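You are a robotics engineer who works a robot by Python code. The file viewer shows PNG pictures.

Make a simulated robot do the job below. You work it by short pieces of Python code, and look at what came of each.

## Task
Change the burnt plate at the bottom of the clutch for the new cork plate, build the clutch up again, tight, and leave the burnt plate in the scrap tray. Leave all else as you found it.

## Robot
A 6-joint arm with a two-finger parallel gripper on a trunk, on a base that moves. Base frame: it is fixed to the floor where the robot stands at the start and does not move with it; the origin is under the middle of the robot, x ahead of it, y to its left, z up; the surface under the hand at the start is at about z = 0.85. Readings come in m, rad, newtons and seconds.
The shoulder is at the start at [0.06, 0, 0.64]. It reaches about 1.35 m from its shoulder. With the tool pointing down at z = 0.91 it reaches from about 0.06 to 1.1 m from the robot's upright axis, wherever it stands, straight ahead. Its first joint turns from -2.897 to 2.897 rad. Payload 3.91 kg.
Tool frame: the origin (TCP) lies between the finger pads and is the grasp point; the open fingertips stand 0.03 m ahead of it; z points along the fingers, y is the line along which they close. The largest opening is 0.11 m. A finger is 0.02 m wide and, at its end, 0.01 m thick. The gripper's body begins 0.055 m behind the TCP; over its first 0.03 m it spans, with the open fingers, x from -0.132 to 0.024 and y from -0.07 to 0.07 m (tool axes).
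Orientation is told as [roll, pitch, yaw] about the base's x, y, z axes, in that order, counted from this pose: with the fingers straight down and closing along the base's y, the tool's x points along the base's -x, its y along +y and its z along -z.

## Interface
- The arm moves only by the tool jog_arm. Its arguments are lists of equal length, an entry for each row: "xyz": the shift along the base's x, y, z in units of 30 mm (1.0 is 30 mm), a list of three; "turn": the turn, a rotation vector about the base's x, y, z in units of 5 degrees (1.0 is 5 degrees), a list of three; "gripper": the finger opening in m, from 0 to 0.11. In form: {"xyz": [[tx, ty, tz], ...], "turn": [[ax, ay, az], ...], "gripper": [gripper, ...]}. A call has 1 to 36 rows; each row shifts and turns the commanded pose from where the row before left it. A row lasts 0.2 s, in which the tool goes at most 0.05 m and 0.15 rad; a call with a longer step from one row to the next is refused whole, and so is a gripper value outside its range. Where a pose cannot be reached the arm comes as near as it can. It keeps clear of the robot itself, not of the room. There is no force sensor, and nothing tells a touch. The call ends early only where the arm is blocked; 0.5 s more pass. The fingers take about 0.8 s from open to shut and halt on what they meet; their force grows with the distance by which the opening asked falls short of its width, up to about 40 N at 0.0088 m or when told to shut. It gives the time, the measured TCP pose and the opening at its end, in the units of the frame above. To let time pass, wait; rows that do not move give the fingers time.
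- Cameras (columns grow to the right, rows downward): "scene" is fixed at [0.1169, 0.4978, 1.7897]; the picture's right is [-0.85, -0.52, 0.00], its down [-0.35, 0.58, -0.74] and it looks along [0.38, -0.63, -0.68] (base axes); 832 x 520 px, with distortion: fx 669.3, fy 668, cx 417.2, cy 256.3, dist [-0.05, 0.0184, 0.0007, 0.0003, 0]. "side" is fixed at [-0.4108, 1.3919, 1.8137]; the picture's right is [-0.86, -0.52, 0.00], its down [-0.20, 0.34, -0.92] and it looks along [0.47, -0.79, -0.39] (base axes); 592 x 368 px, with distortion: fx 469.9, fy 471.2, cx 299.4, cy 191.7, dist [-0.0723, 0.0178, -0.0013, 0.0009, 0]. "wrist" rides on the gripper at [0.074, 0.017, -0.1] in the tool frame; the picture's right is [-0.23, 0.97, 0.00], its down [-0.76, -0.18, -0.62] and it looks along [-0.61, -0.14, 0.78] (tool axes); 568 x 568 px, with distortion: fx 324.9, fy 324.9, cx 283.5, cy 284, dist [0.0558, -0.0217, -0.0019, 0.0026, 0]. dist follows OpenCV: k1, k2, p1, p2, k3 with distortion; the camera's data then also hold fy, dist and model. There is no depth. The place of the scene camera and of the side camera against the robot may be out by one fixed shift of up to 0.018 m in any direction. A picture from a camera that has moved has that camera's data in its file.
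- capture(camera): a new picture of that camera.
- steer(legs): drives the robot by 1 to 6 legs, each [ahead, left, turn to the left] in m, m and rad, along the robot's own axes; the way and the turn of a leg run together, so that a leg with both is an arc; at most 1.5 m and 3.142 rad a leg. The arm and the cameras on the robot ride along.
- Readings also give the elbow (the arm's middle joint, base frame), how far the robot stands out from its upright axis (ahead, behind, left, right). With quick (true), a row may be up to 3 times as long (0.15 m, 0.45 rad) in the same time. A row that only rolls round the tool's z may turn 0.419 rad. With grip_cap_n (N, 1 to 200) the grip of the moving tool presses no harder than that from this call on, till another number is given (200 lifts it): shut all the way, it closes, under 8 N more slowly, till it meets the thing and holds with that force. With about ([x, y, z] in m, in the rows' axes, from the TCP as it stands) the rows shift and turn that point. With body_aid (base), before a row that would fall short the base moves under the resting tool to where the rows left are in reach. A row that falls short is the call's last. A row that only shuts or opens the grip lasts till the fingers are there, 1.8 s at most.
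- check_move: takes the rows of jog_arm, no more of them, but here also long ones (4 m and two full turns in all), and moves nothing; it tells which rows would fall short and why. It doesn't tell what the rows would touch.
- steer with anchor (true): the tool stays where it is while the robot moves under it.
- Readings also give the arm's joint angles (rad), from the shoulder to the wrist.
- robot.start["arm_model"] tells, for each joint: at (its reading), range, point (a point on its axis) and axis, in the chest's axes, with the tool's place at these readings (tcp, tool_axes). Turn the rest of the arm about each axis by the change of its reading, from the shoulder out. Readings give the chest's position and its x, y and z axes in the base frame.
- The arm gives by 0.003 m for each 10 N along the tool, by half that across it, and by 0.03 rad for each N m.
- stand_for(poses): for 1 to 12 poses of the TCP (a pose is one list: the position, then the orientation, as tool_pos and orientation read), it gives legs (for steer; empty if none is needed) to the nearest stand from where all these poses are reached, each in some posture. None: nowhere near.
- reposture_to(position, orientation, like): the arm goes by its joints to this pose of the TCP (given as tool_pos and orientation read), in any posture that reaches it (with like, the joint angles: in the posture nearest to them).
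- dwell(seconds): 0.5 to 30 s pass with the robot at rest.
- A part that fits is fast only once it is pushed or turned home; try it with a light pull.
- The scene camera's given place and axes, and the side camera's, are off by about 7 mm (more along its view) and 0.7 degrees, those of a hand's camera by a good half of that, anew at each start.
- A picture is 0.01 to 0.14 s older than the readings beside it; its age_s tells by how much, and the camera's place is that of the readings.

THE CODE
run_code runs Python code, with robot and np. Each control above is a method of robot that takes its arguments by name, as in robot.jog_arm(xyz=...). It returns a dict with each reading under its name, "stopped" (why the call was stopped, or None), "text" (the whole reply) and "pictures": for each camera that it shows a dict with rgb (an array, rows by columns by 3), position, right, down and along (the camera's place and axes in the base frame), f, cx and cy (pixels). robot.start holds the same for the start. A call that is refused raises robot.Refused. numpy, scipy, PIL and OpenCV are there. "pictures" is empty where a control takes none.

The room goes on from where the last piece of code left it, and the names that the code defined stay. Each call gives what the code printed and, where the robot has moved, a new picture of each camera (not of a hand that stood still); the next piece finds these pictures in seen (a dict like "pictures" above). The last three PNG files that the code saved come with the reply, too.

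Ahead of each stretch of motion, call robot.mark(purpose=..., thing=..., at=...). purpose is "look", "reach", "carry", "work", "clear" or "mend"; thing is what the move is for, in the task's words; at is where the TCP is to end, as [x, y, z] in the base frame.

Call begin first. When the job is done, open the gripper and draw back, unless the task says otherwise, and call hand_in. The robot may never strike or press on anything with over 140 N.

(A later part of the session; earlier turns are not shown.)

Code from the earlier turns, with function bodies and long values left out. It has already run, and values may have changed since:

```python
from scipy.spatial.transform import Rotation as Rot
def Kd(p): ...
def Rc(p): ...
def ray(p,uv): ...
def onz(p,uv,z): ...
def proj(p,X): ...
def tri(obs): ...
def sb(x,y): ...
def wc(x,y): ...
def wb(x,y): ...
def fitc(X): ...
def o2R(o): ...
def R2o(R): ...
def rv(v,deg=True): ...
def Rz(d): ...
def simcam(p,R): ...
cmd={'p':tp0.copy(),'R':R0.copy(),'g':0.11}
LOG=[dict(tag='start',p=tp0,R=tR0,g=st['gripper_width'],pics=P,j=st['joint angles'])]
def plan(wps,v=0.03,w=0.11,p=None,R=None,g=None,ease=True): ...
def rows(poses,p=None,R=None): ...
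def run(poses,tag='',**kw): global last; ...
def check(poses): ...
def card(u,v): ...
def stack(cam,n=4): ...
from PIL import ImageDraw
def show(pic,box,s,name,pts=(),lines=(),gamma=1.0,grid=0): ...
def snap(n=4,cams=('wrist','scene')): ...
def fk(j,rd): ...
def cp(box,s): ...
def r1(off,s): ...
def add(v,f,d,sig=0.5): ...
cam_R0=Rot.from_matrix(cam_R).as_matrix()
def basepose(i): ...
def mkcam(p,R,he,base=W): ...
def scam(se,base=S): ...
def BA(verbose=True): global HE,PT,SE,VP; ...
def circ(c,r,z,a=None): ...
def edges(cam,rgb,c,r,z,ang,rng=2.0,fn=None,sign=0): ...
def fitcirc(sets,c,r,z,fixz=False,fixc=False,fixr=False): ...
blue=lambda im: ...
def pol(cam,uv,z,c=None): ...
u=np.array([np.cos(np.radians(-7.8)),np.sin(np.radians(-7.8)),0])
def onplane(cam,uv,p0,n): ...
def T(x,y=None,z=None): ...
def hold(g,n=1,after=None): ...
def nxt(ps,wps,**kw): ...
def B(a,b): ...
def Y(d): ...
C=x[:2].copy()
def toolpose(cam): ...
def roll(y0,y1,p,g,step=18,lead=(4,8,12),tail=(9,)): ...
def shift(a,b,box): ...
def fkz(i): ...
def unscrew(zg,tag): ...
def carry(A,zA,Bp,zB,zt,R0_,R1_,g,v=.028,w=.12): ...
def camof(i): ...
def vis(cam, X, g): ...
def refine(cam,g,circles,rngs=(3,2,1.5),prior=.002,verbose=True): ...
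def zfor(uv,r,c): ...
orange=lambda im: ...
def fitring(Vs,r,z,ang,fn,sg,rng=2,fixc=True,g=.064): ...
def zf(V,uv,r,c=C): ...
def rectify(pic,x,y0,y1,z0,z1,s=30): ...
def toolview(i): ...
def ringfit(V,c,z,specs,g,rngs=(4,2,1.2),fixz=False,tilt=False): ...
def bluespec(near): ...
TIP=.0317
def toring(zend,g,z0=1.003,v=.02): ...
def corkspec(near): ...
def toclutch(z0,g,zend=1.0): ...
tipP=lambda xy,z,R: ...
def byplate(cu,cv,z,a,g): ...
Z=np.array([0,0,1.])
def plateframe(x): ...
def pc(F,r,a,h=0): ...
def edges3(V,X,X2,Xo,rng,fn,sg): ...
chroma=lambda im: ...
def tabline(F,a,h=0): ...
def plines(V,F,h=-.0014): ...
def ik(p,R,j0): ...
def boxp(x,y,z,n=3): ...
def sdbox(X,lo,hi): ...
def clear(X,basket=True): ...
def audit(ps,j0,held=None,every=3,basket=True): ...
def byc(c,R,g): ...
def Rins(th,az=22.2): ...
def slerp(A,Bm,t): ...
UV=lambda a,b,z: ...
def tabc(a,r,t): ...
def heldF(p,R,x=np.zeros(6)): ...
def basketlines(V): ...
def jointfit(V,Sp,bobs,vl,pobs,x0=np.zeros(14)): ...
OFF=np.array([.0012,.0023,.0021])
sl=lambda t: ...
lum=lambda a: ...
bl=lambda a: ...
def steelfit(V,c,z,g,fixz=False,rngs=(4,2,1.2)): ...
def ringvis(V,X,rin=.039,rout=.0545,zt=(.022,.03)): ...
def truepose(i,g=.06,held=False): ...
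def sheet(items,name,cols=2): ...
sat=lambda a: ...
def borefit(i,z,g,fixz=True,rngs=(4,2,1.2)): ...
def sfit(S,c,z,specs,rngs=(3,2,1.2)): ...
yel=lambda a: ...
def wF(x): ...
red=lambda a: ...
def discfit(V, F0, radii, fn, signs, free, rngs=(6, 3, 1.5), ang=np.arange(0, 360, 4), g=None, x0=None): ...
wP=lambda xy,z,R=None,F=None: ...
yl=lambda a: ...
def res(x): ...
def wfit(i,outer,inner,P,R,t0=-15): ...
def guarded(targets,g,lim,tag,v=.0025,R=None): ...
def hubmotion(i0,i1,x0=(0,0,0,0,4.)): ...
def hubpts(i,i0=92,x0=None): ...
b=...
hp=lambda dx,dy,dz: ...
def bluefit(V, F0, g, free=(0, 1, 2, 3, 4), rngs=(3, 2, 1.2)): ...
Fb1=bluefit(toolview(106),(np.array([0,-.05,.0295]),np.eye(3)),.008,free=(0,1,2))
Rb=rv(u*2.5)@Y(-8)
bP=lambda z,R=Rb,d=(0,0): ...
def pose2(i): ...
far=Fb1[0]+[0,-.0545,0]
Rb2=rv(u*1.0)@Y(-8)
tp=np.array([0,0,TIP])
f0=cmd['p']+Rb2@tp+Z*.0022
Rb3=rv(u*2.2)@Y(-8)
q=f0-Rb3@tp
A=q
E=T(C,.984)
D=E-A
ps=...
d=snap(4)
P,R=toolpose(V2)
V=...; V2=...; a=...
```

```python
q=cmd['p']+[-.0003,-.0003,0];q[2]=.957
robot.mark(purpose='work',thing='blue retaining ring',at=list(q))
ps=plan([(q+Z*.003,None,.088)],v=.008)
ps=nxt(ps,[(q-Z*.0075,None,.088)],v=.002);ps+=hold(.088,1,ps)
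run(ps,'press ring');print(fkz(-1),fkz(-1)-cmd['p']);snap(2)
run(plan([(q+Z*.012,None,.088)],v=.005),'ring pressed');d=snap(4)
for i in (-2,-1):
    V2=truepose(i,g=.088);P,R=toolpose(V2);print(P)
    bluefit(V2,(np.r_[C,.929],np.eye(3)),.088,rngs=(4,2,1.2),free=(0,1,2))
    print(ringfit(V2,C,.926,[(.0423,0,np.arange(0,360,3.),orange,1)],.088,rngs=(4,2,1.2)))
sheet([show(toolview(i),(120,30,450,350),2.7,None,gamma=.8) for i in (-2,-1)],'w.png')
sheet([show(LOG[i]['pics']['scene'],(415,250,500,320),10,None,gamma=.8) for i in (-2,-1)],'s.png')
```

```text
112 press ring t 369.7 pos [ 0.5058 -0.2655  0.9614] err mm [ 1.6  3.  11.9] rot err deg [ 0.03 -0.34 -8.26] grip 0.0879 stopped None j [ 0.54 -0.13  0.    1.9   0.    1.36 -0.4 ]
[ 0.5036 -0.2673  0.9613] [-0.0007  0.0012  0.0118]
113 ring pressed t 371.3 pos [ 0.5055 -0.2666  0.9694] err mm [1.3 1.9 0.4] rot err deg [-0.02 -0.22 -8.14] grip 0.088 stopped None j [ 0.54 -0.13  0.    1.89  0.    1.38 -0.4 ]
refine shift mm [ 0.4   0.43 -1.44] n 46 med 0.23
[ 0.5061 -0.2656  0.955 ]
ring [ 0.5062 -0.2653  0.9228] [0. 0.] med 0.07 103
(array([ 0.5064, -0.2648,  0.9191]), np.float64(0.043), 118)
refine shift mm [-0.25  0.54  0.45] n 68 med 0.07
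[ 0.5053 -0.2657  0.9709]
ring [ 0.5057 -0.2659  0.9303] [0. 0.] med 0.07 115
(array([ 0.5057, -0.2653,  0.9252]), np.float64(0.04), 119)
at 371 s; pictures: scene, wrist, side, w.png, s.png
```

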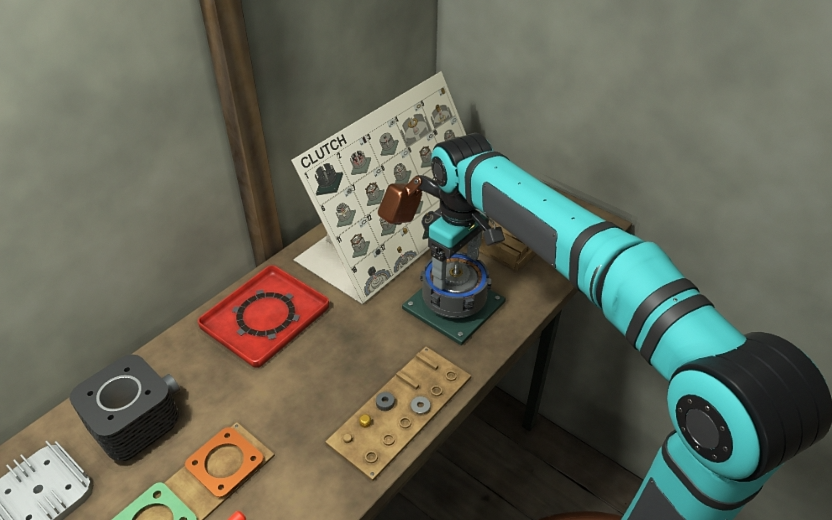

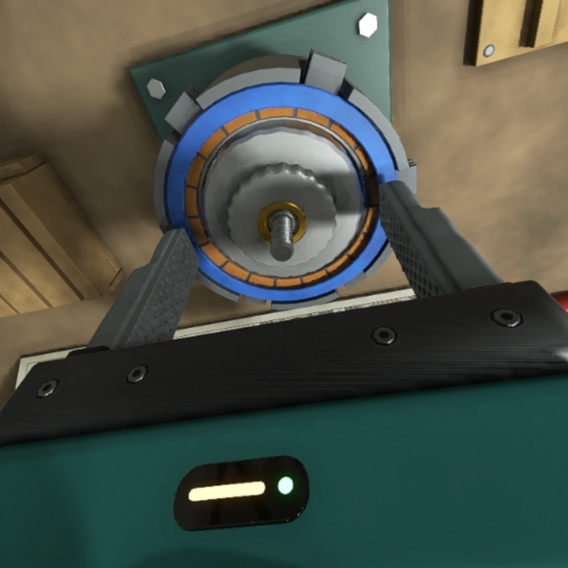

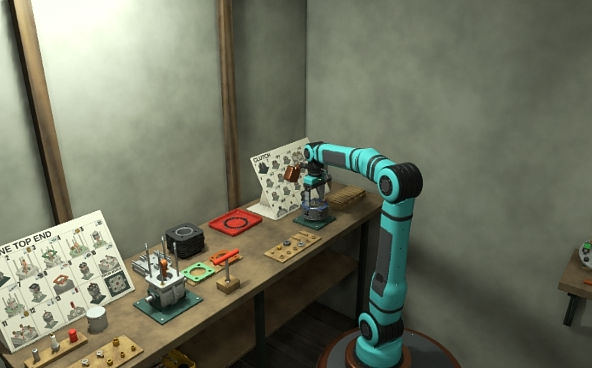

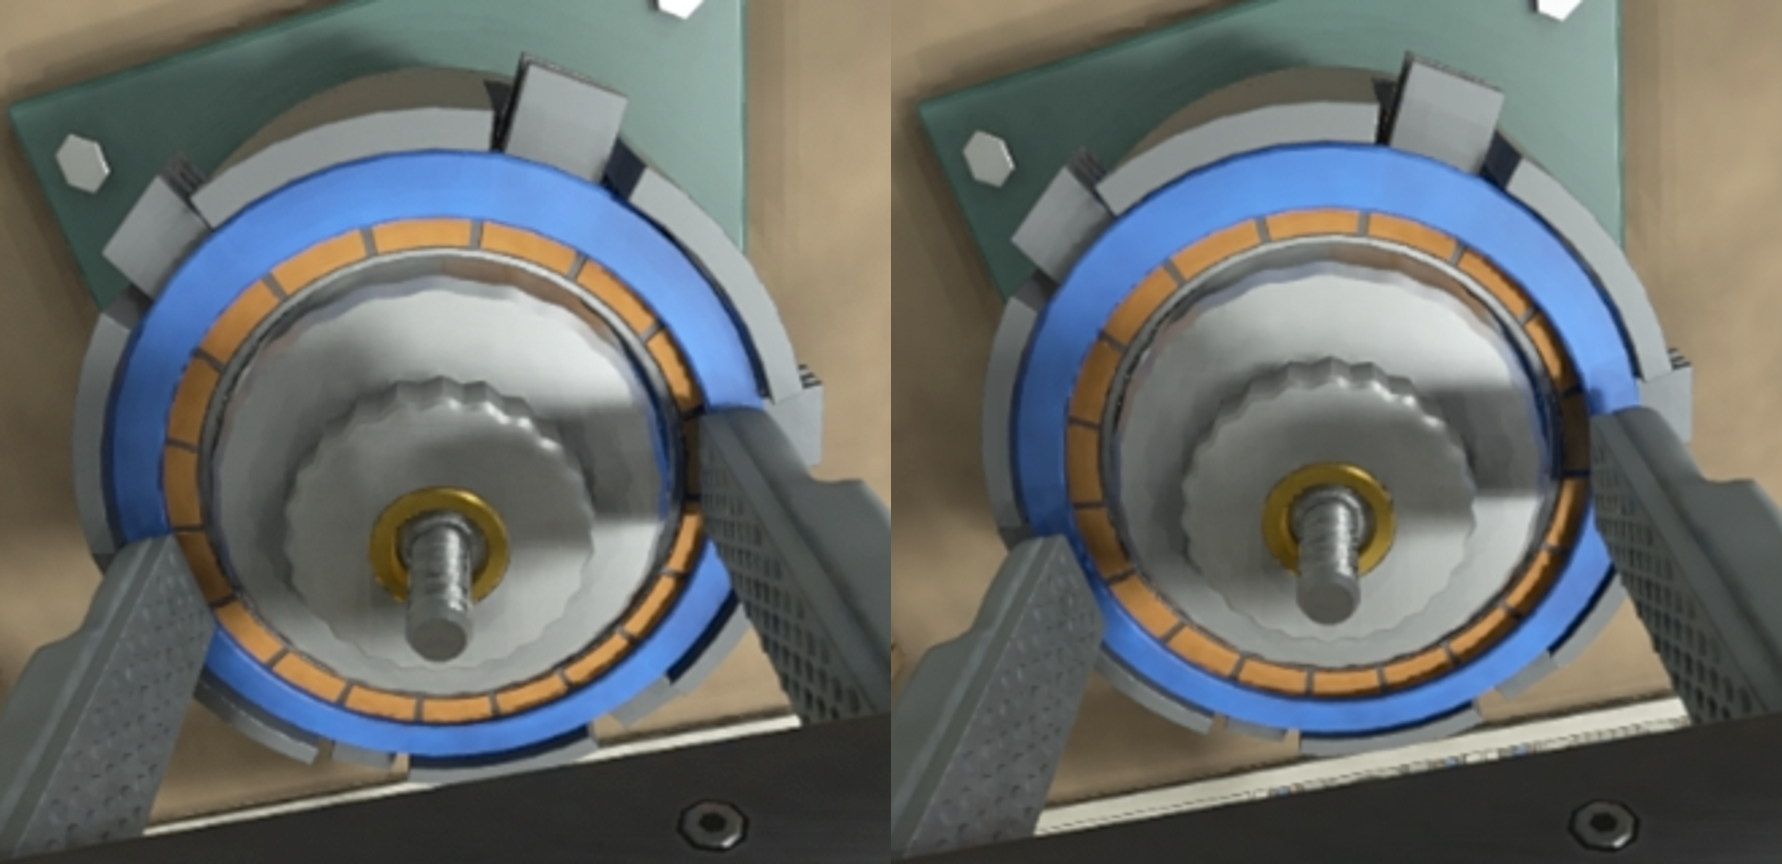

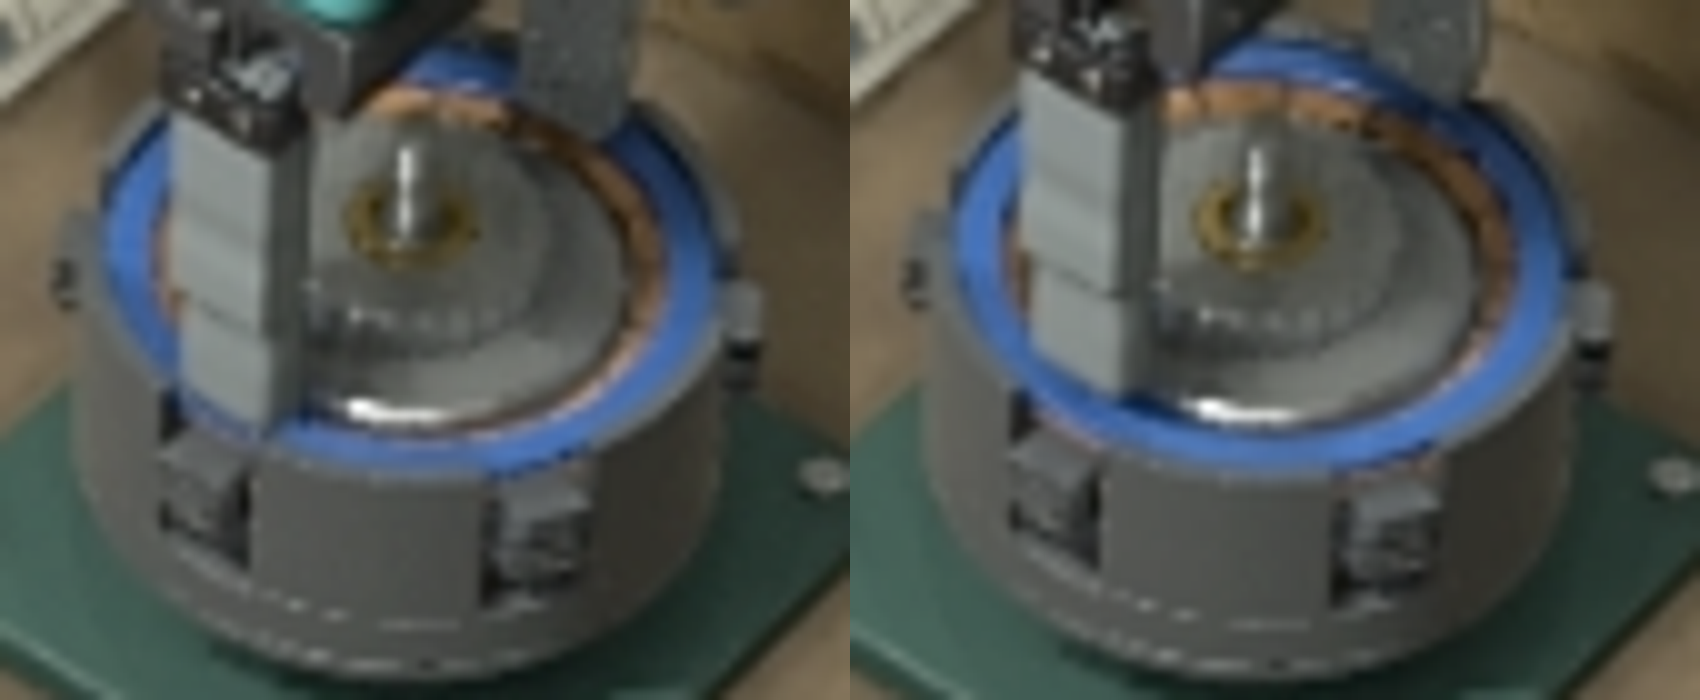

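```python
R0=np.diag([-1.,1.,-1.])
Rbad=toolpose(camof(111))[1]
for i in (112,113):
    w_=LOG[i]['pics']['wrist'];LOG[i]['R']=Rot.from_matrix(Rc(w_).T@cam_R0).as_matrix()
print(np.abs(Y(-8)-cmd['R']).max(),np.degrees(Rot.from_matrix(o2R(last['orientation'])@cmd['R'].T).as_rotvec()))
V2=truepose(113,g=.088);bluefit(V2,(np.r_[C,.929],np.eye(3)),.088,rngs=(4,2,1.2))
pS=LOG[24]['cp'].copy()
robot.mark(purpose='reach',thing='steel washer',at=list(pS))
A=T(C,1.003);D=pS-A;D[2]=0
ps=plan([(A,Y(-8),.088),(A+D*.15+Z*.005,None,.075),(A+D*.6-Z*.02,None,.052),(pS-D*.05+Z*.045,None,.045),(pS+Z*.016,None,.045)],v=.028)
audit(ps,np.array(LOG[-1]['j']),every=30);r=check(ps)
run(ps,'above steel washer');d=snap(4)
show(d['wrist'],(180,110,390,300),6,'w.png',gamma=1.3,grid=10)
```

```text
0.0 [-0.016  -0.1135 -0.0214]
refine shift mm [-0.19  0.52  0.47] n 68 med 0.06
ring [ 0.5057 -0.2659  0.9301] [-0.03 -0.23] med 0.064 115
0 [ 0.504 -0.268  0.985] [ 0.54 -0.13  1.86  0.    1.41 -0.4 ] 
13 [ 0.437 -0.037  0.905] [ 0.09 -0.35  2.19  0.    1.3   0.05] 
max joint step 0.05 {'body': (np.float64(0.067), 'board', 13), 'copper': (np.float64(0.067), 'board', 13), 'cam': (np.float64(0.096), 'board', 13), 'wrist': (np.float64(0.163), 'board', 13), 'fingers': (np.float64(-0.018), 'board', 13)}
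every row is in reach
114 above steel washer t 374.6 pos [ 0.4384 -0.0346  0.9076] err mm [1.4 2.1 2.8] rot err deg [ 0.15 -0.14 -0.42] grip 0.0446 stopped None j [ 0.09 -0.35  0.    2.19  0.    1.3   0.06]
at 375 s; pictures: scene, wrist, side, w.png
```

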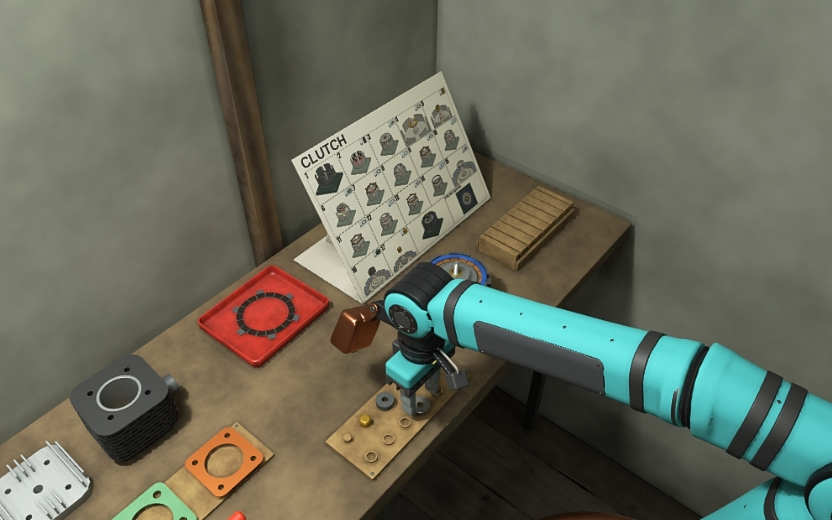

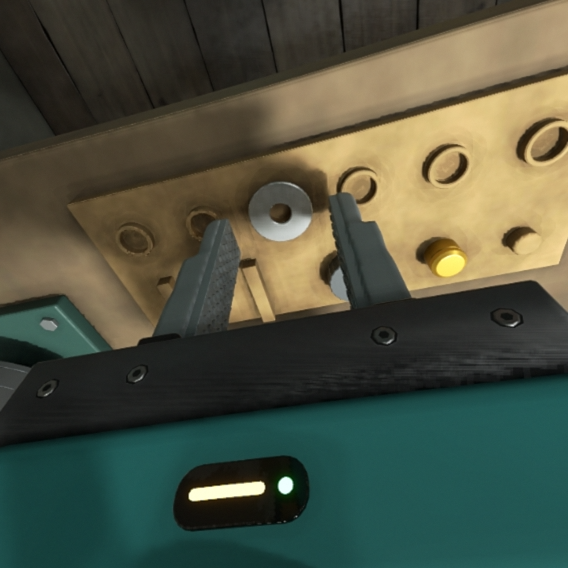

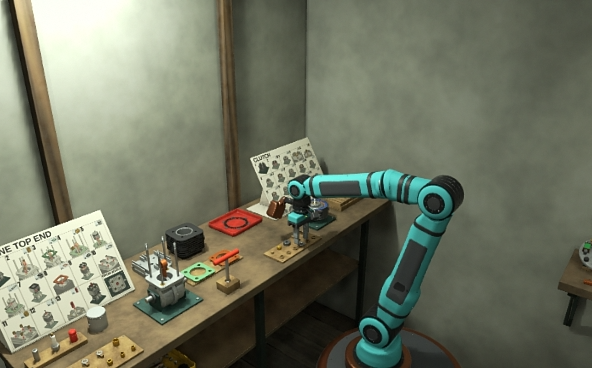

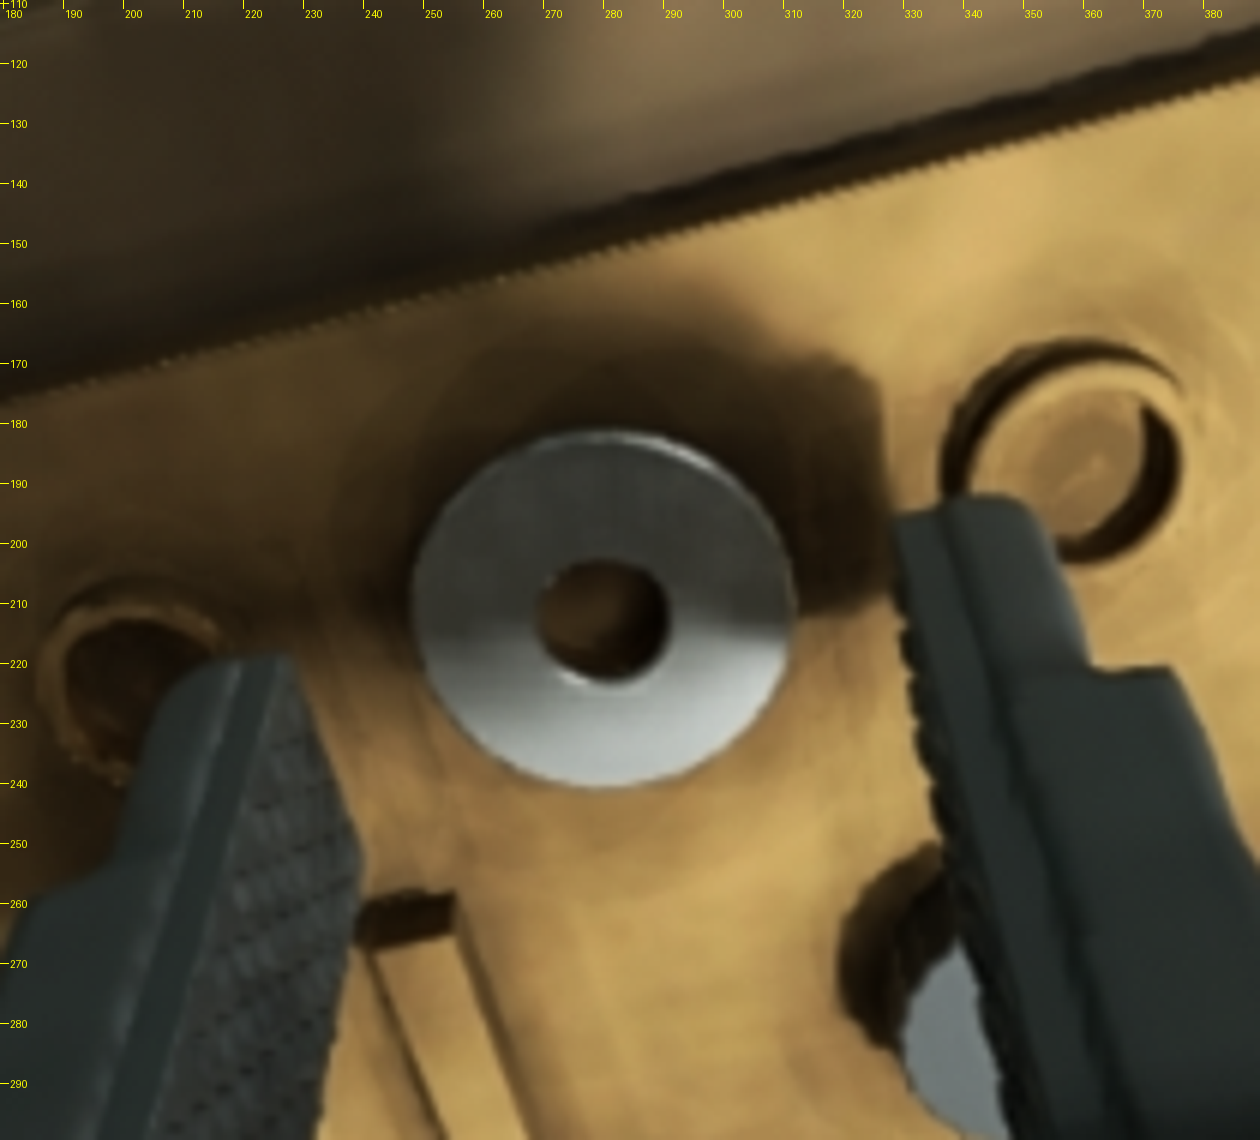

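```python
import inspect
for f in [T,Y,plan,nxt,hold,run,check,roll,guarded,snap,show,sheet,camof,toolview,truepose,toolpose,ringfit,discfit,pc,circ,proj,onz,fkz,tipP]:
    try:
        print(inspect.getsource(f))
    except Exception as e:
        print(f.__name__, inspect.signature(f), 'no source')
print(cmd)
print(len(LOG), LOG[-1].keys())
```

```text
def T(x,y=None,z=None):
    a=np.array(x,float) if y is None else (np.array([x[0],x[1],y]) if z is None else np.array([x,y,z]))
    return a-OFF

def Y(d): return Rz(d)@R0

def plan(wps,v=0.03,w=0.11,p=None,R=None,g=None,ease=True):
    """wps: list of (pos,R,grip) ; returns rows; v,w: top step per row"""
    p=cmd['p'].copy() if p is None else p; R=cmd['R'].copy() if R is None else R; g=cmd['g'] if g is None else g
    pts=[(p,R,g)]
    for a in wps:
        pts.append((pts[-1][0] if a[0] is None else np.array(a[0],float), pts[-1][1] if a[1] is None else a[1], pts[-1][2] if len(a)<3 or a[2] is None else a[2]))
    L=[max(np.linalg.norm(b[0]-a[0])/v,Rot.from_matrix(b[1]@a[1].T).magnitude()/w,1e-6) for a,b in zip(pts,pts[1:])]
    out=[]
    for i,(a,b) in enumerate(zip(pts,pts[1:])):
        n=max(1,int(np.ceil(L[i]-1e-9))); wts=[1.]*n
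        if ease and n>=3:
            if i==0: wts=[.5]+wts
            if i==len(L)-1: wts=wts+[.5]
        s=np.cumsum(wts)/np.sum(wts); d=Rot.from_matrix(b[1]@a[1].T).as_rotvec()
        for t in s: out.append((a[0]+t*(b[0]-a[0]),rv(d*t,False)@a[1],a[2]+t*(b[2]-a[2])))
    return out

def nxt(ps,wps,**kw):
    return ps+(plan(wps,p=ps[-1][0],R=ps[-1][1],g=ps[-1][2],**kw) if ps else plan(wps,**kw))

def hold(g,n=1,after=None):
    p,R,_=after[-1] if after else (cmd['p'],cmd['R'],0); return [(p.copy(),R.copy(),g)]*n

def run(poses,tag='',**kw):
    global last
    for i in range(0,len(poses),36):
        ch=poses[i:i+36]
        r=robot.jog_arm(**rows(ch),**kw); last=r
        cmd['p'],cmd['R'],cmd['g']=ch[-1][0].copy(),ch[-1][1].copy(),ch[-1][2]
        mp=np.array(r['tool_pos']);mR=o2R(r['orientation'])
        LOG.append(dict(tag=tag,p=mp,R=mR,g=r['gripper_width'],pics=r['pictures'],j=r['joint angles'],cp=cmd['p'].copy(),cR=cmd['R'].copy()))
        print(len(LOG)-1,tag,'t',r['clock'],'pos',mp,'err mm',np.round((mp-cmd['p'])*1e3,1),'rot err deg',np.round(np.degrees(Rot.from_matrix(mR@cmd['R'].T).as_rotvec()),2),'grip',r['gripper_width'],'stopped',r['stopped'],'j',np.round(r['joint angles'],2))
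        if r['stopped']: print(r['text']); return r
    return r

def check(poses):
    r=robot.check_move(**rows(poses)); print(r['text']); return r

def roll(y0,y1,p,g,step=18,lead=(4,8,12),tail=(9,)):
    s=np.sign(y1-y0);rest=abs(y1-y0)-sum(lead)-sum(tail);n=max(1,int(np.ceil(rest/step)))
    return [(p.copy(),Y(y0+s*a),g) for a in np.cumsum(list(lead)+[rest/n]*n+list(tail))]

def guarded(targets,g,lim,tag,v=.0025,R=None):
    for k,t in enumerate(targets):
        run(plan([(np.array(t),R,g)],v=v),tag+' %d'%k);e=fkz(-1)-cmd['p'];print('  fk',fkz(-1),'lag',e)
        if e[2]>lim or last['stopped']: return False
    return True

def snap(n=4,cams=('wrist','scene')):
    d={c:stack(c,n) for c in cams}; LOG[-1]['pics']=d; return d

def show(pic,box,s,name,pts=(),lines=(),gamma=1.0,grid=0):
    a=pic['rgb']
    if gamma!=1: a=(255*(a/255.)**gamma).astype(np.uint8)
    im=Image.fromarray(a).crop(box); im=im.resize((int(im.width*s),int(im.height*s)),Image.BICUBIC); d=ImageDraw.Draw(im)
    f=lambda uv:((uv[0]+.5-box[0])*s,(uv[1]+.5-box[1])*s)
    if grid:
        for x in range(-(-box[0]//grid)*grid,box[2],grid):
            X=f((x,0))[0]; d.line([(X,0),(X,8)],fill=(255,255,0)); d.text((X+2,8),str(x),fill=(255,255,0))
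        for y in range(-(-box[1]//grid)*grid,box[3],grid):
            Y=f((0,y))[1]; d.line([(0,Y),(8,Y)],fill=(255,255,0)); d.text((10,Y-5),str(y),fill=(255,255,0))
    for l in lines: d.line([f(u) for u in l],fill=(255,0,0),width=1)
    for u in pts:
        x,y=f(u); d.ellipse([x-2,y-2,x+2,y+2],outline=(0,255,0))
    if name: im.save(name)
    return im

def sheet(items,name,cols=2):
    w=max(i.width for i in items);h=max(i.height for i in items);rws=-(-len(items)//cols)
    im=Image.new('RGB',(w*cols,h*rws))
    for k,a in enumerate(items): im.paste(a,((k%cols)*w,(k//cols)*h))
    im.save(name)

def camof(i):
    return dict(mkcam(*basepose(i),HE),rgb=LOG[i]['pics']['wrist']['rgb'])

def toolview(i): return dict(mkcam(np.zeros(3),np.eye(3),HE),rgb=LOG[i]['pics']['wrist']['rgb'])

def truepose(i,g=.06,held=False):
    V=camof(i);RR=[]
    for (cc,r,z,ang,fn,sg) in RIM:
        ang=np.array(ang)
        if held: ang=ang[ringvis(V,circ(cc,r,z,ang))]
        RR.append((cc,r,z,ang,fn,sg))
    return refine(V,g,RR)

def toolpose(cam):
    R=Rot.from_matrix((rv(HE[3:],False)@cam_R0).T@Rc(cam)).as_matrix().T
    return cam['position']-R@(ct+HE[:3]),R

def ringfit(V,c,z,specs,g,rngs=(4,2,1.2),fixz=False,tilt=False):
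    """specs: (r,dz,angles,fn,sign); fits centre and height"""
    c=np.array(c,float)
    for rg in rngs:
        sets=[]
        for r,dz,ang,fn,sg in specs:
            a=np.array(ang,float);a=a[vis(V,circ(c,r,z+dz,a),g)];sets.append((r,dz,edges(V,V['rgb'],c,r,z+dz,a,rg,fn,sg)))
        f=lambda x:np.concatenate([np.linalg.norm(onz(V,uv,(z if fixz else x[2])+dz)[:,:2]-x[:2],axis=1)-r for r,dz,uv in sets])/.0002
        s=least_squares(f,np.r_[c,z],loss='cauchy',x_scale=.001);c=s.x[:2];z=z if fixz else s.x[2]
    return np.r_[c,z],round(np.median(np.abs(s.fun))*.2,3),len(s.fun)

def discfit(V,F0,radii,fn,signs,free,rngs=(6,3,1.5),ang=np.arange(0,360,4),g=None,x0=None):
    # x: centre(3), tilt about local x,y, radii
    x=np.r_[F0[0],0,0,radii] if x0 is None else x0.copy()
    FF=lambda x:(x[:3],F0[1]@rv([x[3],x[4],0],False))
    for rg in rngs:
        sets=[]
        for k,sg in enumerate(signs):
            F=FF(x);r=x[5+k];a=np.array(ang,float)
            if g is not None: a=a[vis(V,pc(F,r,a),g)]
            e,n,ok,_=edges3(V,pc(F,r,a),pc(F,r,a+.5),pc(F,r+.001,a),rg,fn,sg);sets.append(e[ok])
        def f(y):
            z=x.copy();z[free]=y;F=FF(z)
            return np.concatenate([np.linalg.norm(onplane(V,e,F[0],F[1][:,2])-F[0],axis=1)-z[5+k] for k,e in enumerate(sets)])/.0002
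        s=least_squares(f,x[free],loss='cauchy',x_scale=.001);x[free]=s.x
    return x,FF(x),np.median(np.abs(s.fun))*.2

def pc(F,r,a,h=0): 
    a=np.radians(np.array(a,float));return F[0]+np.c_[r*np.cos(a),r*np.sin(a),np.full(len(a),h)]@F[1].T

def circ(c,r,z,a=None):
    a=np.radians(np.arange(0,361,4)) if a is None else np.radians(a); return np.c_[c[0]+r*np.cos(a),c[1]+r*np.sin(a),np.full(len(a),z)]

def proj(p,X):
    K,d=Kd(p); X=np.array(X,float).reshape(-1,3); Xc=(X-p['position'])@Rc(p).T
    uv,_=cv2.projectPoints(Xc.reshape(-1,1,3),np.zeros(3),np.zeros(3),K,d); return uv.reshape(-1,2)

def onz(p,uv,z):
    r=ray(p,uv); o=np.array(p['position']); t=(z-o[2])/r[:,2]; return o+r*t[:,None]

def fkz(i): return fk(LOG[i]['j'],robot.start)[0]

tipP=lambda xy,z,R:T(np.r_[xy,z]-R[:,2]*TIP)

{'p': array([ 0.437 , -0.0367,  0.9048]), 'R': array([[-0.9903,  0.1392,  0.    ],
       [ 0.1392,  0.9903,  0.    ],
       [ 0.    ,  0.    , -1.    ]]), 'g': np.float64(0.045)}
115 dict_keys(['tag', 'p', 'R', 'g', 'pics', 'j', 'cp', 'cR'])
at 375 s; pictures: none, as the robot has not moved
```

```python
for i,l in enumerate(LOG[:30]):
    print(i,l['tag'],l['cp'],l['p'],l['g'],np.round(fkz(i),4),list(l['pics'].keys()))
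snap(4)
V=camof(114)
a=show(V,(0,0,568,568),1.5,None)
b=show(V,(220,150,340,270),7,None,grid=10)
sheet([a,b],'a.png',2)
show(LOG[-1]['pics']['scene'],(0,0,832,520),1.6,'b.png')
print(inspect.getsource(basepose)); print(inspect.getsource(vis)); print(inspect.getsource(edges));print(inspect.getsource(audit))
```

```text
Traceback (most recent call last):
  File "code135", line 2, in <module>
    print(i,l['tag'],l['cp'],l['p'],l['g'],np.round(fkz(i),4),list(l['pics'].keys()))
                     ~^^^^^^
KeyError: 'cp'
at 375 s; pictures: none, as the robot has not moved
```

```python
for i,l in enumerate(LOG[:30]):
    print(i,l['tag'],l.get('cp'),l['p'],l['g'],np.round(fkz(i),4),list(l['pics'].keys()))
snap(4)
V=camof(114)
a=show(V,(0,0,568,568),1.5,None)
b=show(V,(220,150,340,270),7,None,grid=10)
sheet([a,b],'a.png',2)
show(LOG[-1]['pics']['scene'],(0,0,832,520),1.6,'b.png')
```

```text
0 start None [ 0.4236 -0.4395  1.0992] 0.1099 [ 0.4207 -0.4383  1.1006] ['scene', 'wrist', 'side']
1 card [ 0.6329 -0.3731  1.1071] [ 0.6312 -0.3699  1.1075] 0.1099 [ 0.6285 -0.3712  1.1095] ['scene', 'wrist', 'side']
2 above cap [ 0.505 -0.268  1.035] [ 0.5043 -0.2661  1.0357] 0.1099 [ 0.5016 -0.2661  1.0361] ['wrist', 'scene']
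3 grip cap [ 0.5074 -0.2682  0.9835] [ 0.5059 -0.2666  0.9853] 0.0171 [ 0.504  -0.2664  0.9864] ['wrist', 'scene']
4 pull cap [ 0.5074 -0.2682  0.9915] [ 0.5066 -0.2652  0.9925] 0.0171 [ 0.5033 -0.2662  0.994 ] ['wrist', 'scene']
5 cap over board [0.4983 0.0432 0.9145] [0.4975 0.0454 0.9158] 0.0171 [0.4944 0.0452 0.9179] ['wrist', 'scene']
6 set cap [0.4973 0.0362 0.8855] [0.4956 0.0377 0.888 ] 0.0278 [0.4948 0.0373 0.889 ] ['wrist', 'scene']
7 above nut [ 0.5074 -0.2682  1.0145] [ 0.5076 -0.2648  1.0162] 0.09 [ 0.5052 -0.2659  1.0175] ['wrist', 'scene']
8 grip nut [ 0.506  -0.2681  0.9705] [ 0.506  -0.2653  0.9719] 0.0289 [ 0.5036 -0.2663  0.9727] ['wrist', 'scene']
9 unscrew 1 [ 0.506  -0.2681  0.9705] [ 0.5059 -0.2661  0.9731] 0.0288 [ 0.5033 -0.2665  0.9743] ['wrist', 'scene']
10 pull nut [ 0.506  -0.2681  0.9755] [ 0.5059 -0.2661  0.9731] 0.0288 [ 0.5033 -0.2665  0.9743] ['wrist', 'scene']
11 unscrew 2 regrip [ 0.506  -0.2681  0.9718] [ 0.5063 -0.2658  0.9731] 0.0283 [ 0.5035 -0.2661  0.9743] []
12 unscrew 2 [ 0.506  -0.2681  0.9768] [ 0.5063 -0.2667  0.9748] 0.0283 [ 0.5032 -0.2654  0.9759] ['wrist', 'scene']
13 unscrew 3 regrip [ 0.506  -0.2681  0.9732] [ 0.5065 -0.2664  0.9747] 0.027 [ 0.5033 -0.2664  0.9749] []
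14 unscrew 3 [ 0.506  -0.2681  0.9782] [ 0.5052 -0.2652  0.9746] 0.027 [ 0.5036 -0.2661  0.977 ] ['wrist', 'scene']
15 unscrew 4 regrip [ 0.506  -0.2681  0.9746] [ 0.5062 -0.2649  0.9763] 0.028 [ 0.5037 -0.2662  0.9765] []
16 unscrew 4 [ 0.506  -0.2681  0.9796] [ 0.5055 -0.2666  0.9762] 0.027 [ 0.5025 -0.2656  0.9791] ['wrist', 'scene']
17 unscrew 5 regrip [ 0.506  -0.2681  0.976 ] [ 0.5056 -0.2663  0.9773] 0.0284 [ 0.5028 -0.2662  0.9792] []
18 unscrew 5 [ 0.506  -0.2681  0.981 ] [ 0.5057 -0.2654  0.9825] 0.0266 [ 0.5032 -0.2659  0.9836] ['wrist', 'scene']
19 set nut [ 0.4907 -0.0137  0.886 ] [ 0.4896 -0.0115  0.8894] 0.0418 [ 0.4889 -0.0109  0.8886] ['wrist', 'scene']
20 above washer [ 0.5064 -0.268   1.004 ] [ 0.5077 -0.2657  1.0044] 0.0596 [ 0.5049 -0.2664  1.0056] ['wrist', 'scene']
21 grip washer [ 0.5047 -0.2677  0.9666] [ 0.5052 -0.2647  0.9684] 0.0307 [ 0.5035 -0.265   0.9694] ['wrist', 'scene']
22 lift washer [ 0.5047 -0.2677  0.9988] [ 0.5058 -0.2642  0.9984] 0.0307 [ 0.5027 -0.2652  1.001 ] ['wrist', 'scene']
23 washer down [ 0.437  -0.0367  0.8888] [ 0.4398 -0.0328  0.8916] 0.0307 [ 0.4365 -0.034   0.8918] ['wrist', 'scene']
24 release washer [ 0.437  -0.0367  0.8888] [ 0.437  -0.0326  0.8901] 0.0449 [ 0.4358 -0.0339  0.8908] ['wrist', 'scene']
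25 grip hub [ 0.5055 -0.2679  0.9603] [ 0.5076 -0.2666  0.96  ] 0.0515 [ 0.5036 -0.2668  0.963 ] ['wrist', 'scene']
26 pull hub [ 0.5055 -0.2679  0.9683] [ 0.5077 -0.2656  0.9703] 0.0515 [ 0.5033 -0.2665  0.9716] ['wrist', 'scene']
27 hub up [ 0.5055 -0.2679  1.0388] [ 0.5083 -0.2652  1.0399] 0.0515 [ 0.5033 -0.266   1.0422] ['wrist', 'scene']
28 hub down [ 0.4803 -0.0938  0.9098] [ 0.4821 -0.0905  0.9151] 0.0515 [ 0.479  -0.0913  0.9175] ['wrist', 'scene']
29 release hub [ 0.4803 -0.0938  0.9136] [ 0.481  -0.0902  0.9144] 0.0638 [ 0.4781 -0.0912  0.9161] ['wrist', 'scene']
at 375 s; pictures: a.png, b.png
```

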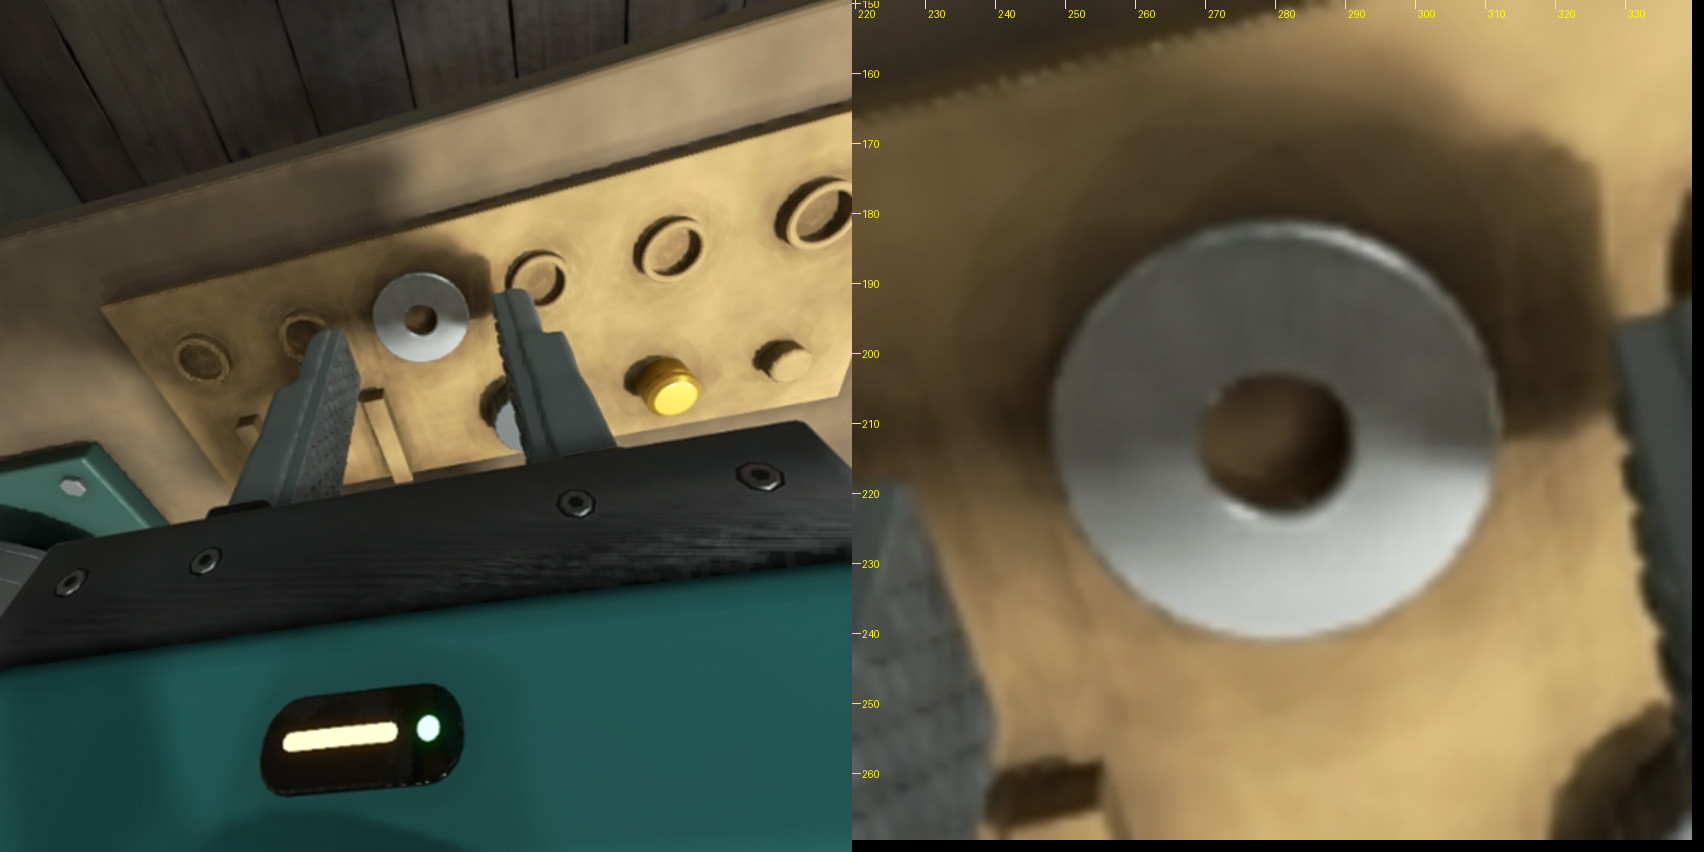

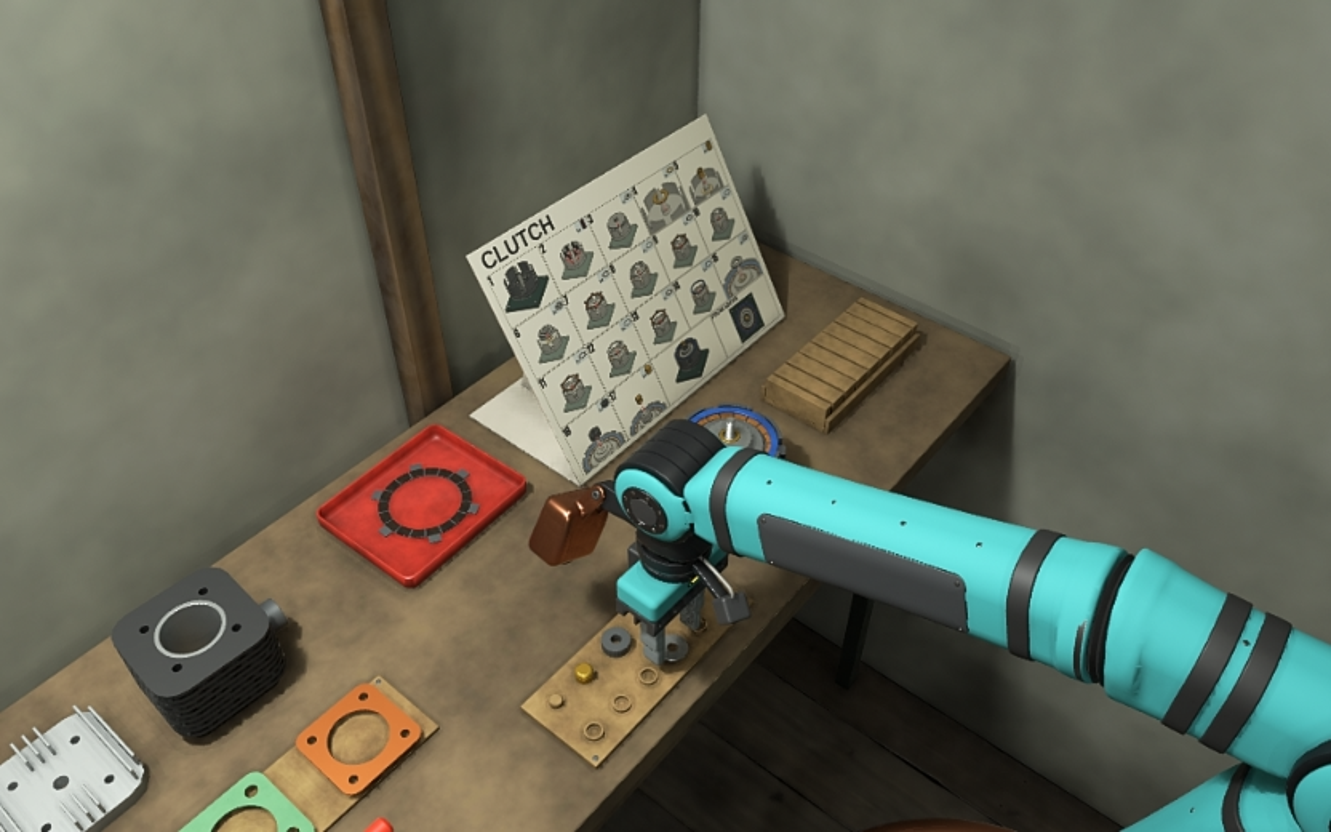

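```python
steel=lambda im: im[...,2]-0.8*im[...,0]+0*im[...,1]
def washerfit(i,z0,g,c0=(0,0),free=[0,1,2,6],r=.0155):
    V=toolview(i)
    x,F,res=discfit(V,(np.array([c0[0],c0[1],z0]),np.eye(3)),[r,.0055],steel,[-1,1],free,g=g,rngs=(5,3,1.5))
    return x,F,res
ims=[]
for i,z0,g in [(114,.044,.045),(24,.028,.045),(23,.028,.0307),(22,.028,.0307)]:
    x,F,res=washerfit(i,z0,g)
    print(i,np.round(x*1e3,2),res)
    V=toolview(i);c=proj(V,F[0])[0].astype(int)
    ims.append(show(V,(c[0]-55,c[1]-55,c[0]+55,c[1]+55),6,None,lines=[proj(V,pc(F,x[5],range(0,361,4))),proj(V,pc(F,x[6],range(0,361,4)))]))
sheet(ims,'a.png',2)
```

```text
114 [ 1.49 -0.36 40.86  0.    0.   15.5   5.26] 0.058133407278541764
24 [ 1.3  -0.74 26.98  0.    0.   15.5   5.55] 0.050974699454706465
23 [ 1.05 -0.11 28.02  0.    0.   15.5   5.56] 0.050582898679562165
22 [ 0.88 -0.16 28.21  0.    0.   15.5   5.65] 0.05682188752732625
at 375 s; pictures: a.png
```

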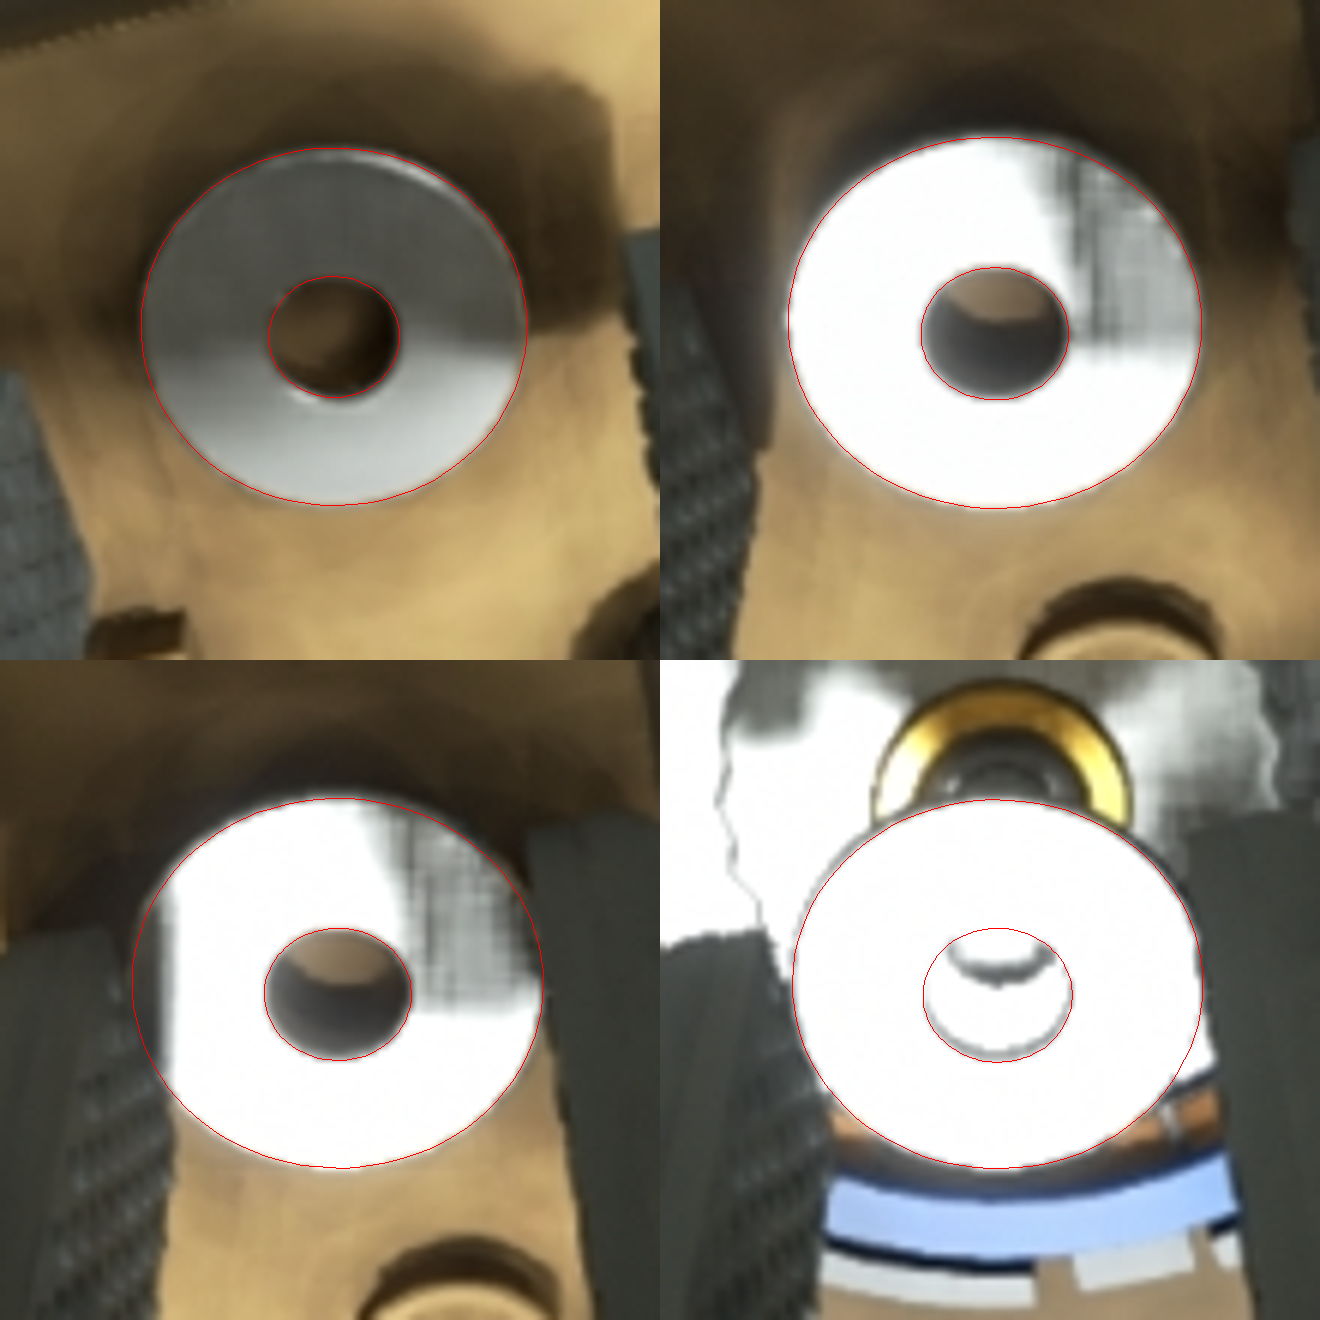

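```python
print(fkz(114),fkz(24),fkz(23))
def washerfit(i,z0,g,c0=(0,0),free=[0,1,2,6],r=.0155,ang=np.arange(80,281,3),fn=steel,sg=(-1,1)):
    V=toolview(i)
    x,F,res=discfit(V,(np.array([c0[0],c0[1],z0]),np.eye(3)),[r,.0055],fn,list(sg),free,g=g,rngs=(5,3,1.5),ang=ang)
    return x,F,res
ims=[]
for i,z0,g in [(114,.044,.045),(24,.028,.045),(23,.028,.0307),(22,.028,.0307)]:
    x,F,res=washerfit(i,z0,g)
    print(i,np.round(x*1e3,2),res)
    x,F,res=washerfit(i,z0,g,free=[0,1,6]);print('   fixed z',np.round(x*1e3,2),res)
Wc=np.array([.4375,-.034,.862])
for i in range(19,115):
    if 'wrist' in LOG[i]['pics']:
        V=camof(i);uv=proj(V,Wc)[0];d=(Wc-V['position'])@V['along']
        if 40<uv[0]<528 and 40<uv[1]<330 and 0<d<.3:
            c=uv.astype(int);h=int(.03*325/d);im=show(V,(c[0]-h,c[1]-h,c[0]+h,c[1]+h),150/h,None);ImageDraw.Draw(im).text((3,3),str(i),fill=(255,0,0));ims.append(im)
sheet(ims,'a.png',6)
```

```text
[ 0.4366 -0.0351  0.9079] [ 0.4358 -0.0339  0.8908] [ 0.4365 -0.034   0.8918]
114 [ 0.86 -0.48 41.96  0.    0.   15.5   5.3 ] 0.058147941071859034
   fixed z [-0.33 -0.73 44.    0.    0.   15.5   5.24] 0.09664430930050524
24 [ 1.25 -0.74 27.03  0.    0.   15.5   5.52] 0.048609429878859745
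   fixed z [ 0.63 -0.87 28.    0.    0.   15.5   5.5 ] 0.05244742705229084
23 [ 1.41 -0.03 27.46  0.    0.   15.5   5.57] 0.05202649067478654
   fixed z [ 1.07 -0.1  28.    0.    0.   15.5   5.56] 0.051813712131541616
22 [ 1.92  0.07 26.62  0.    0.   15.5   5.72] 0.05259862305356669
   fixed z [ 1.07 -0.13 28.    0.    0.   15.5   5.71] 0.05437320329719497
at 375 s; pictures: a.png
```

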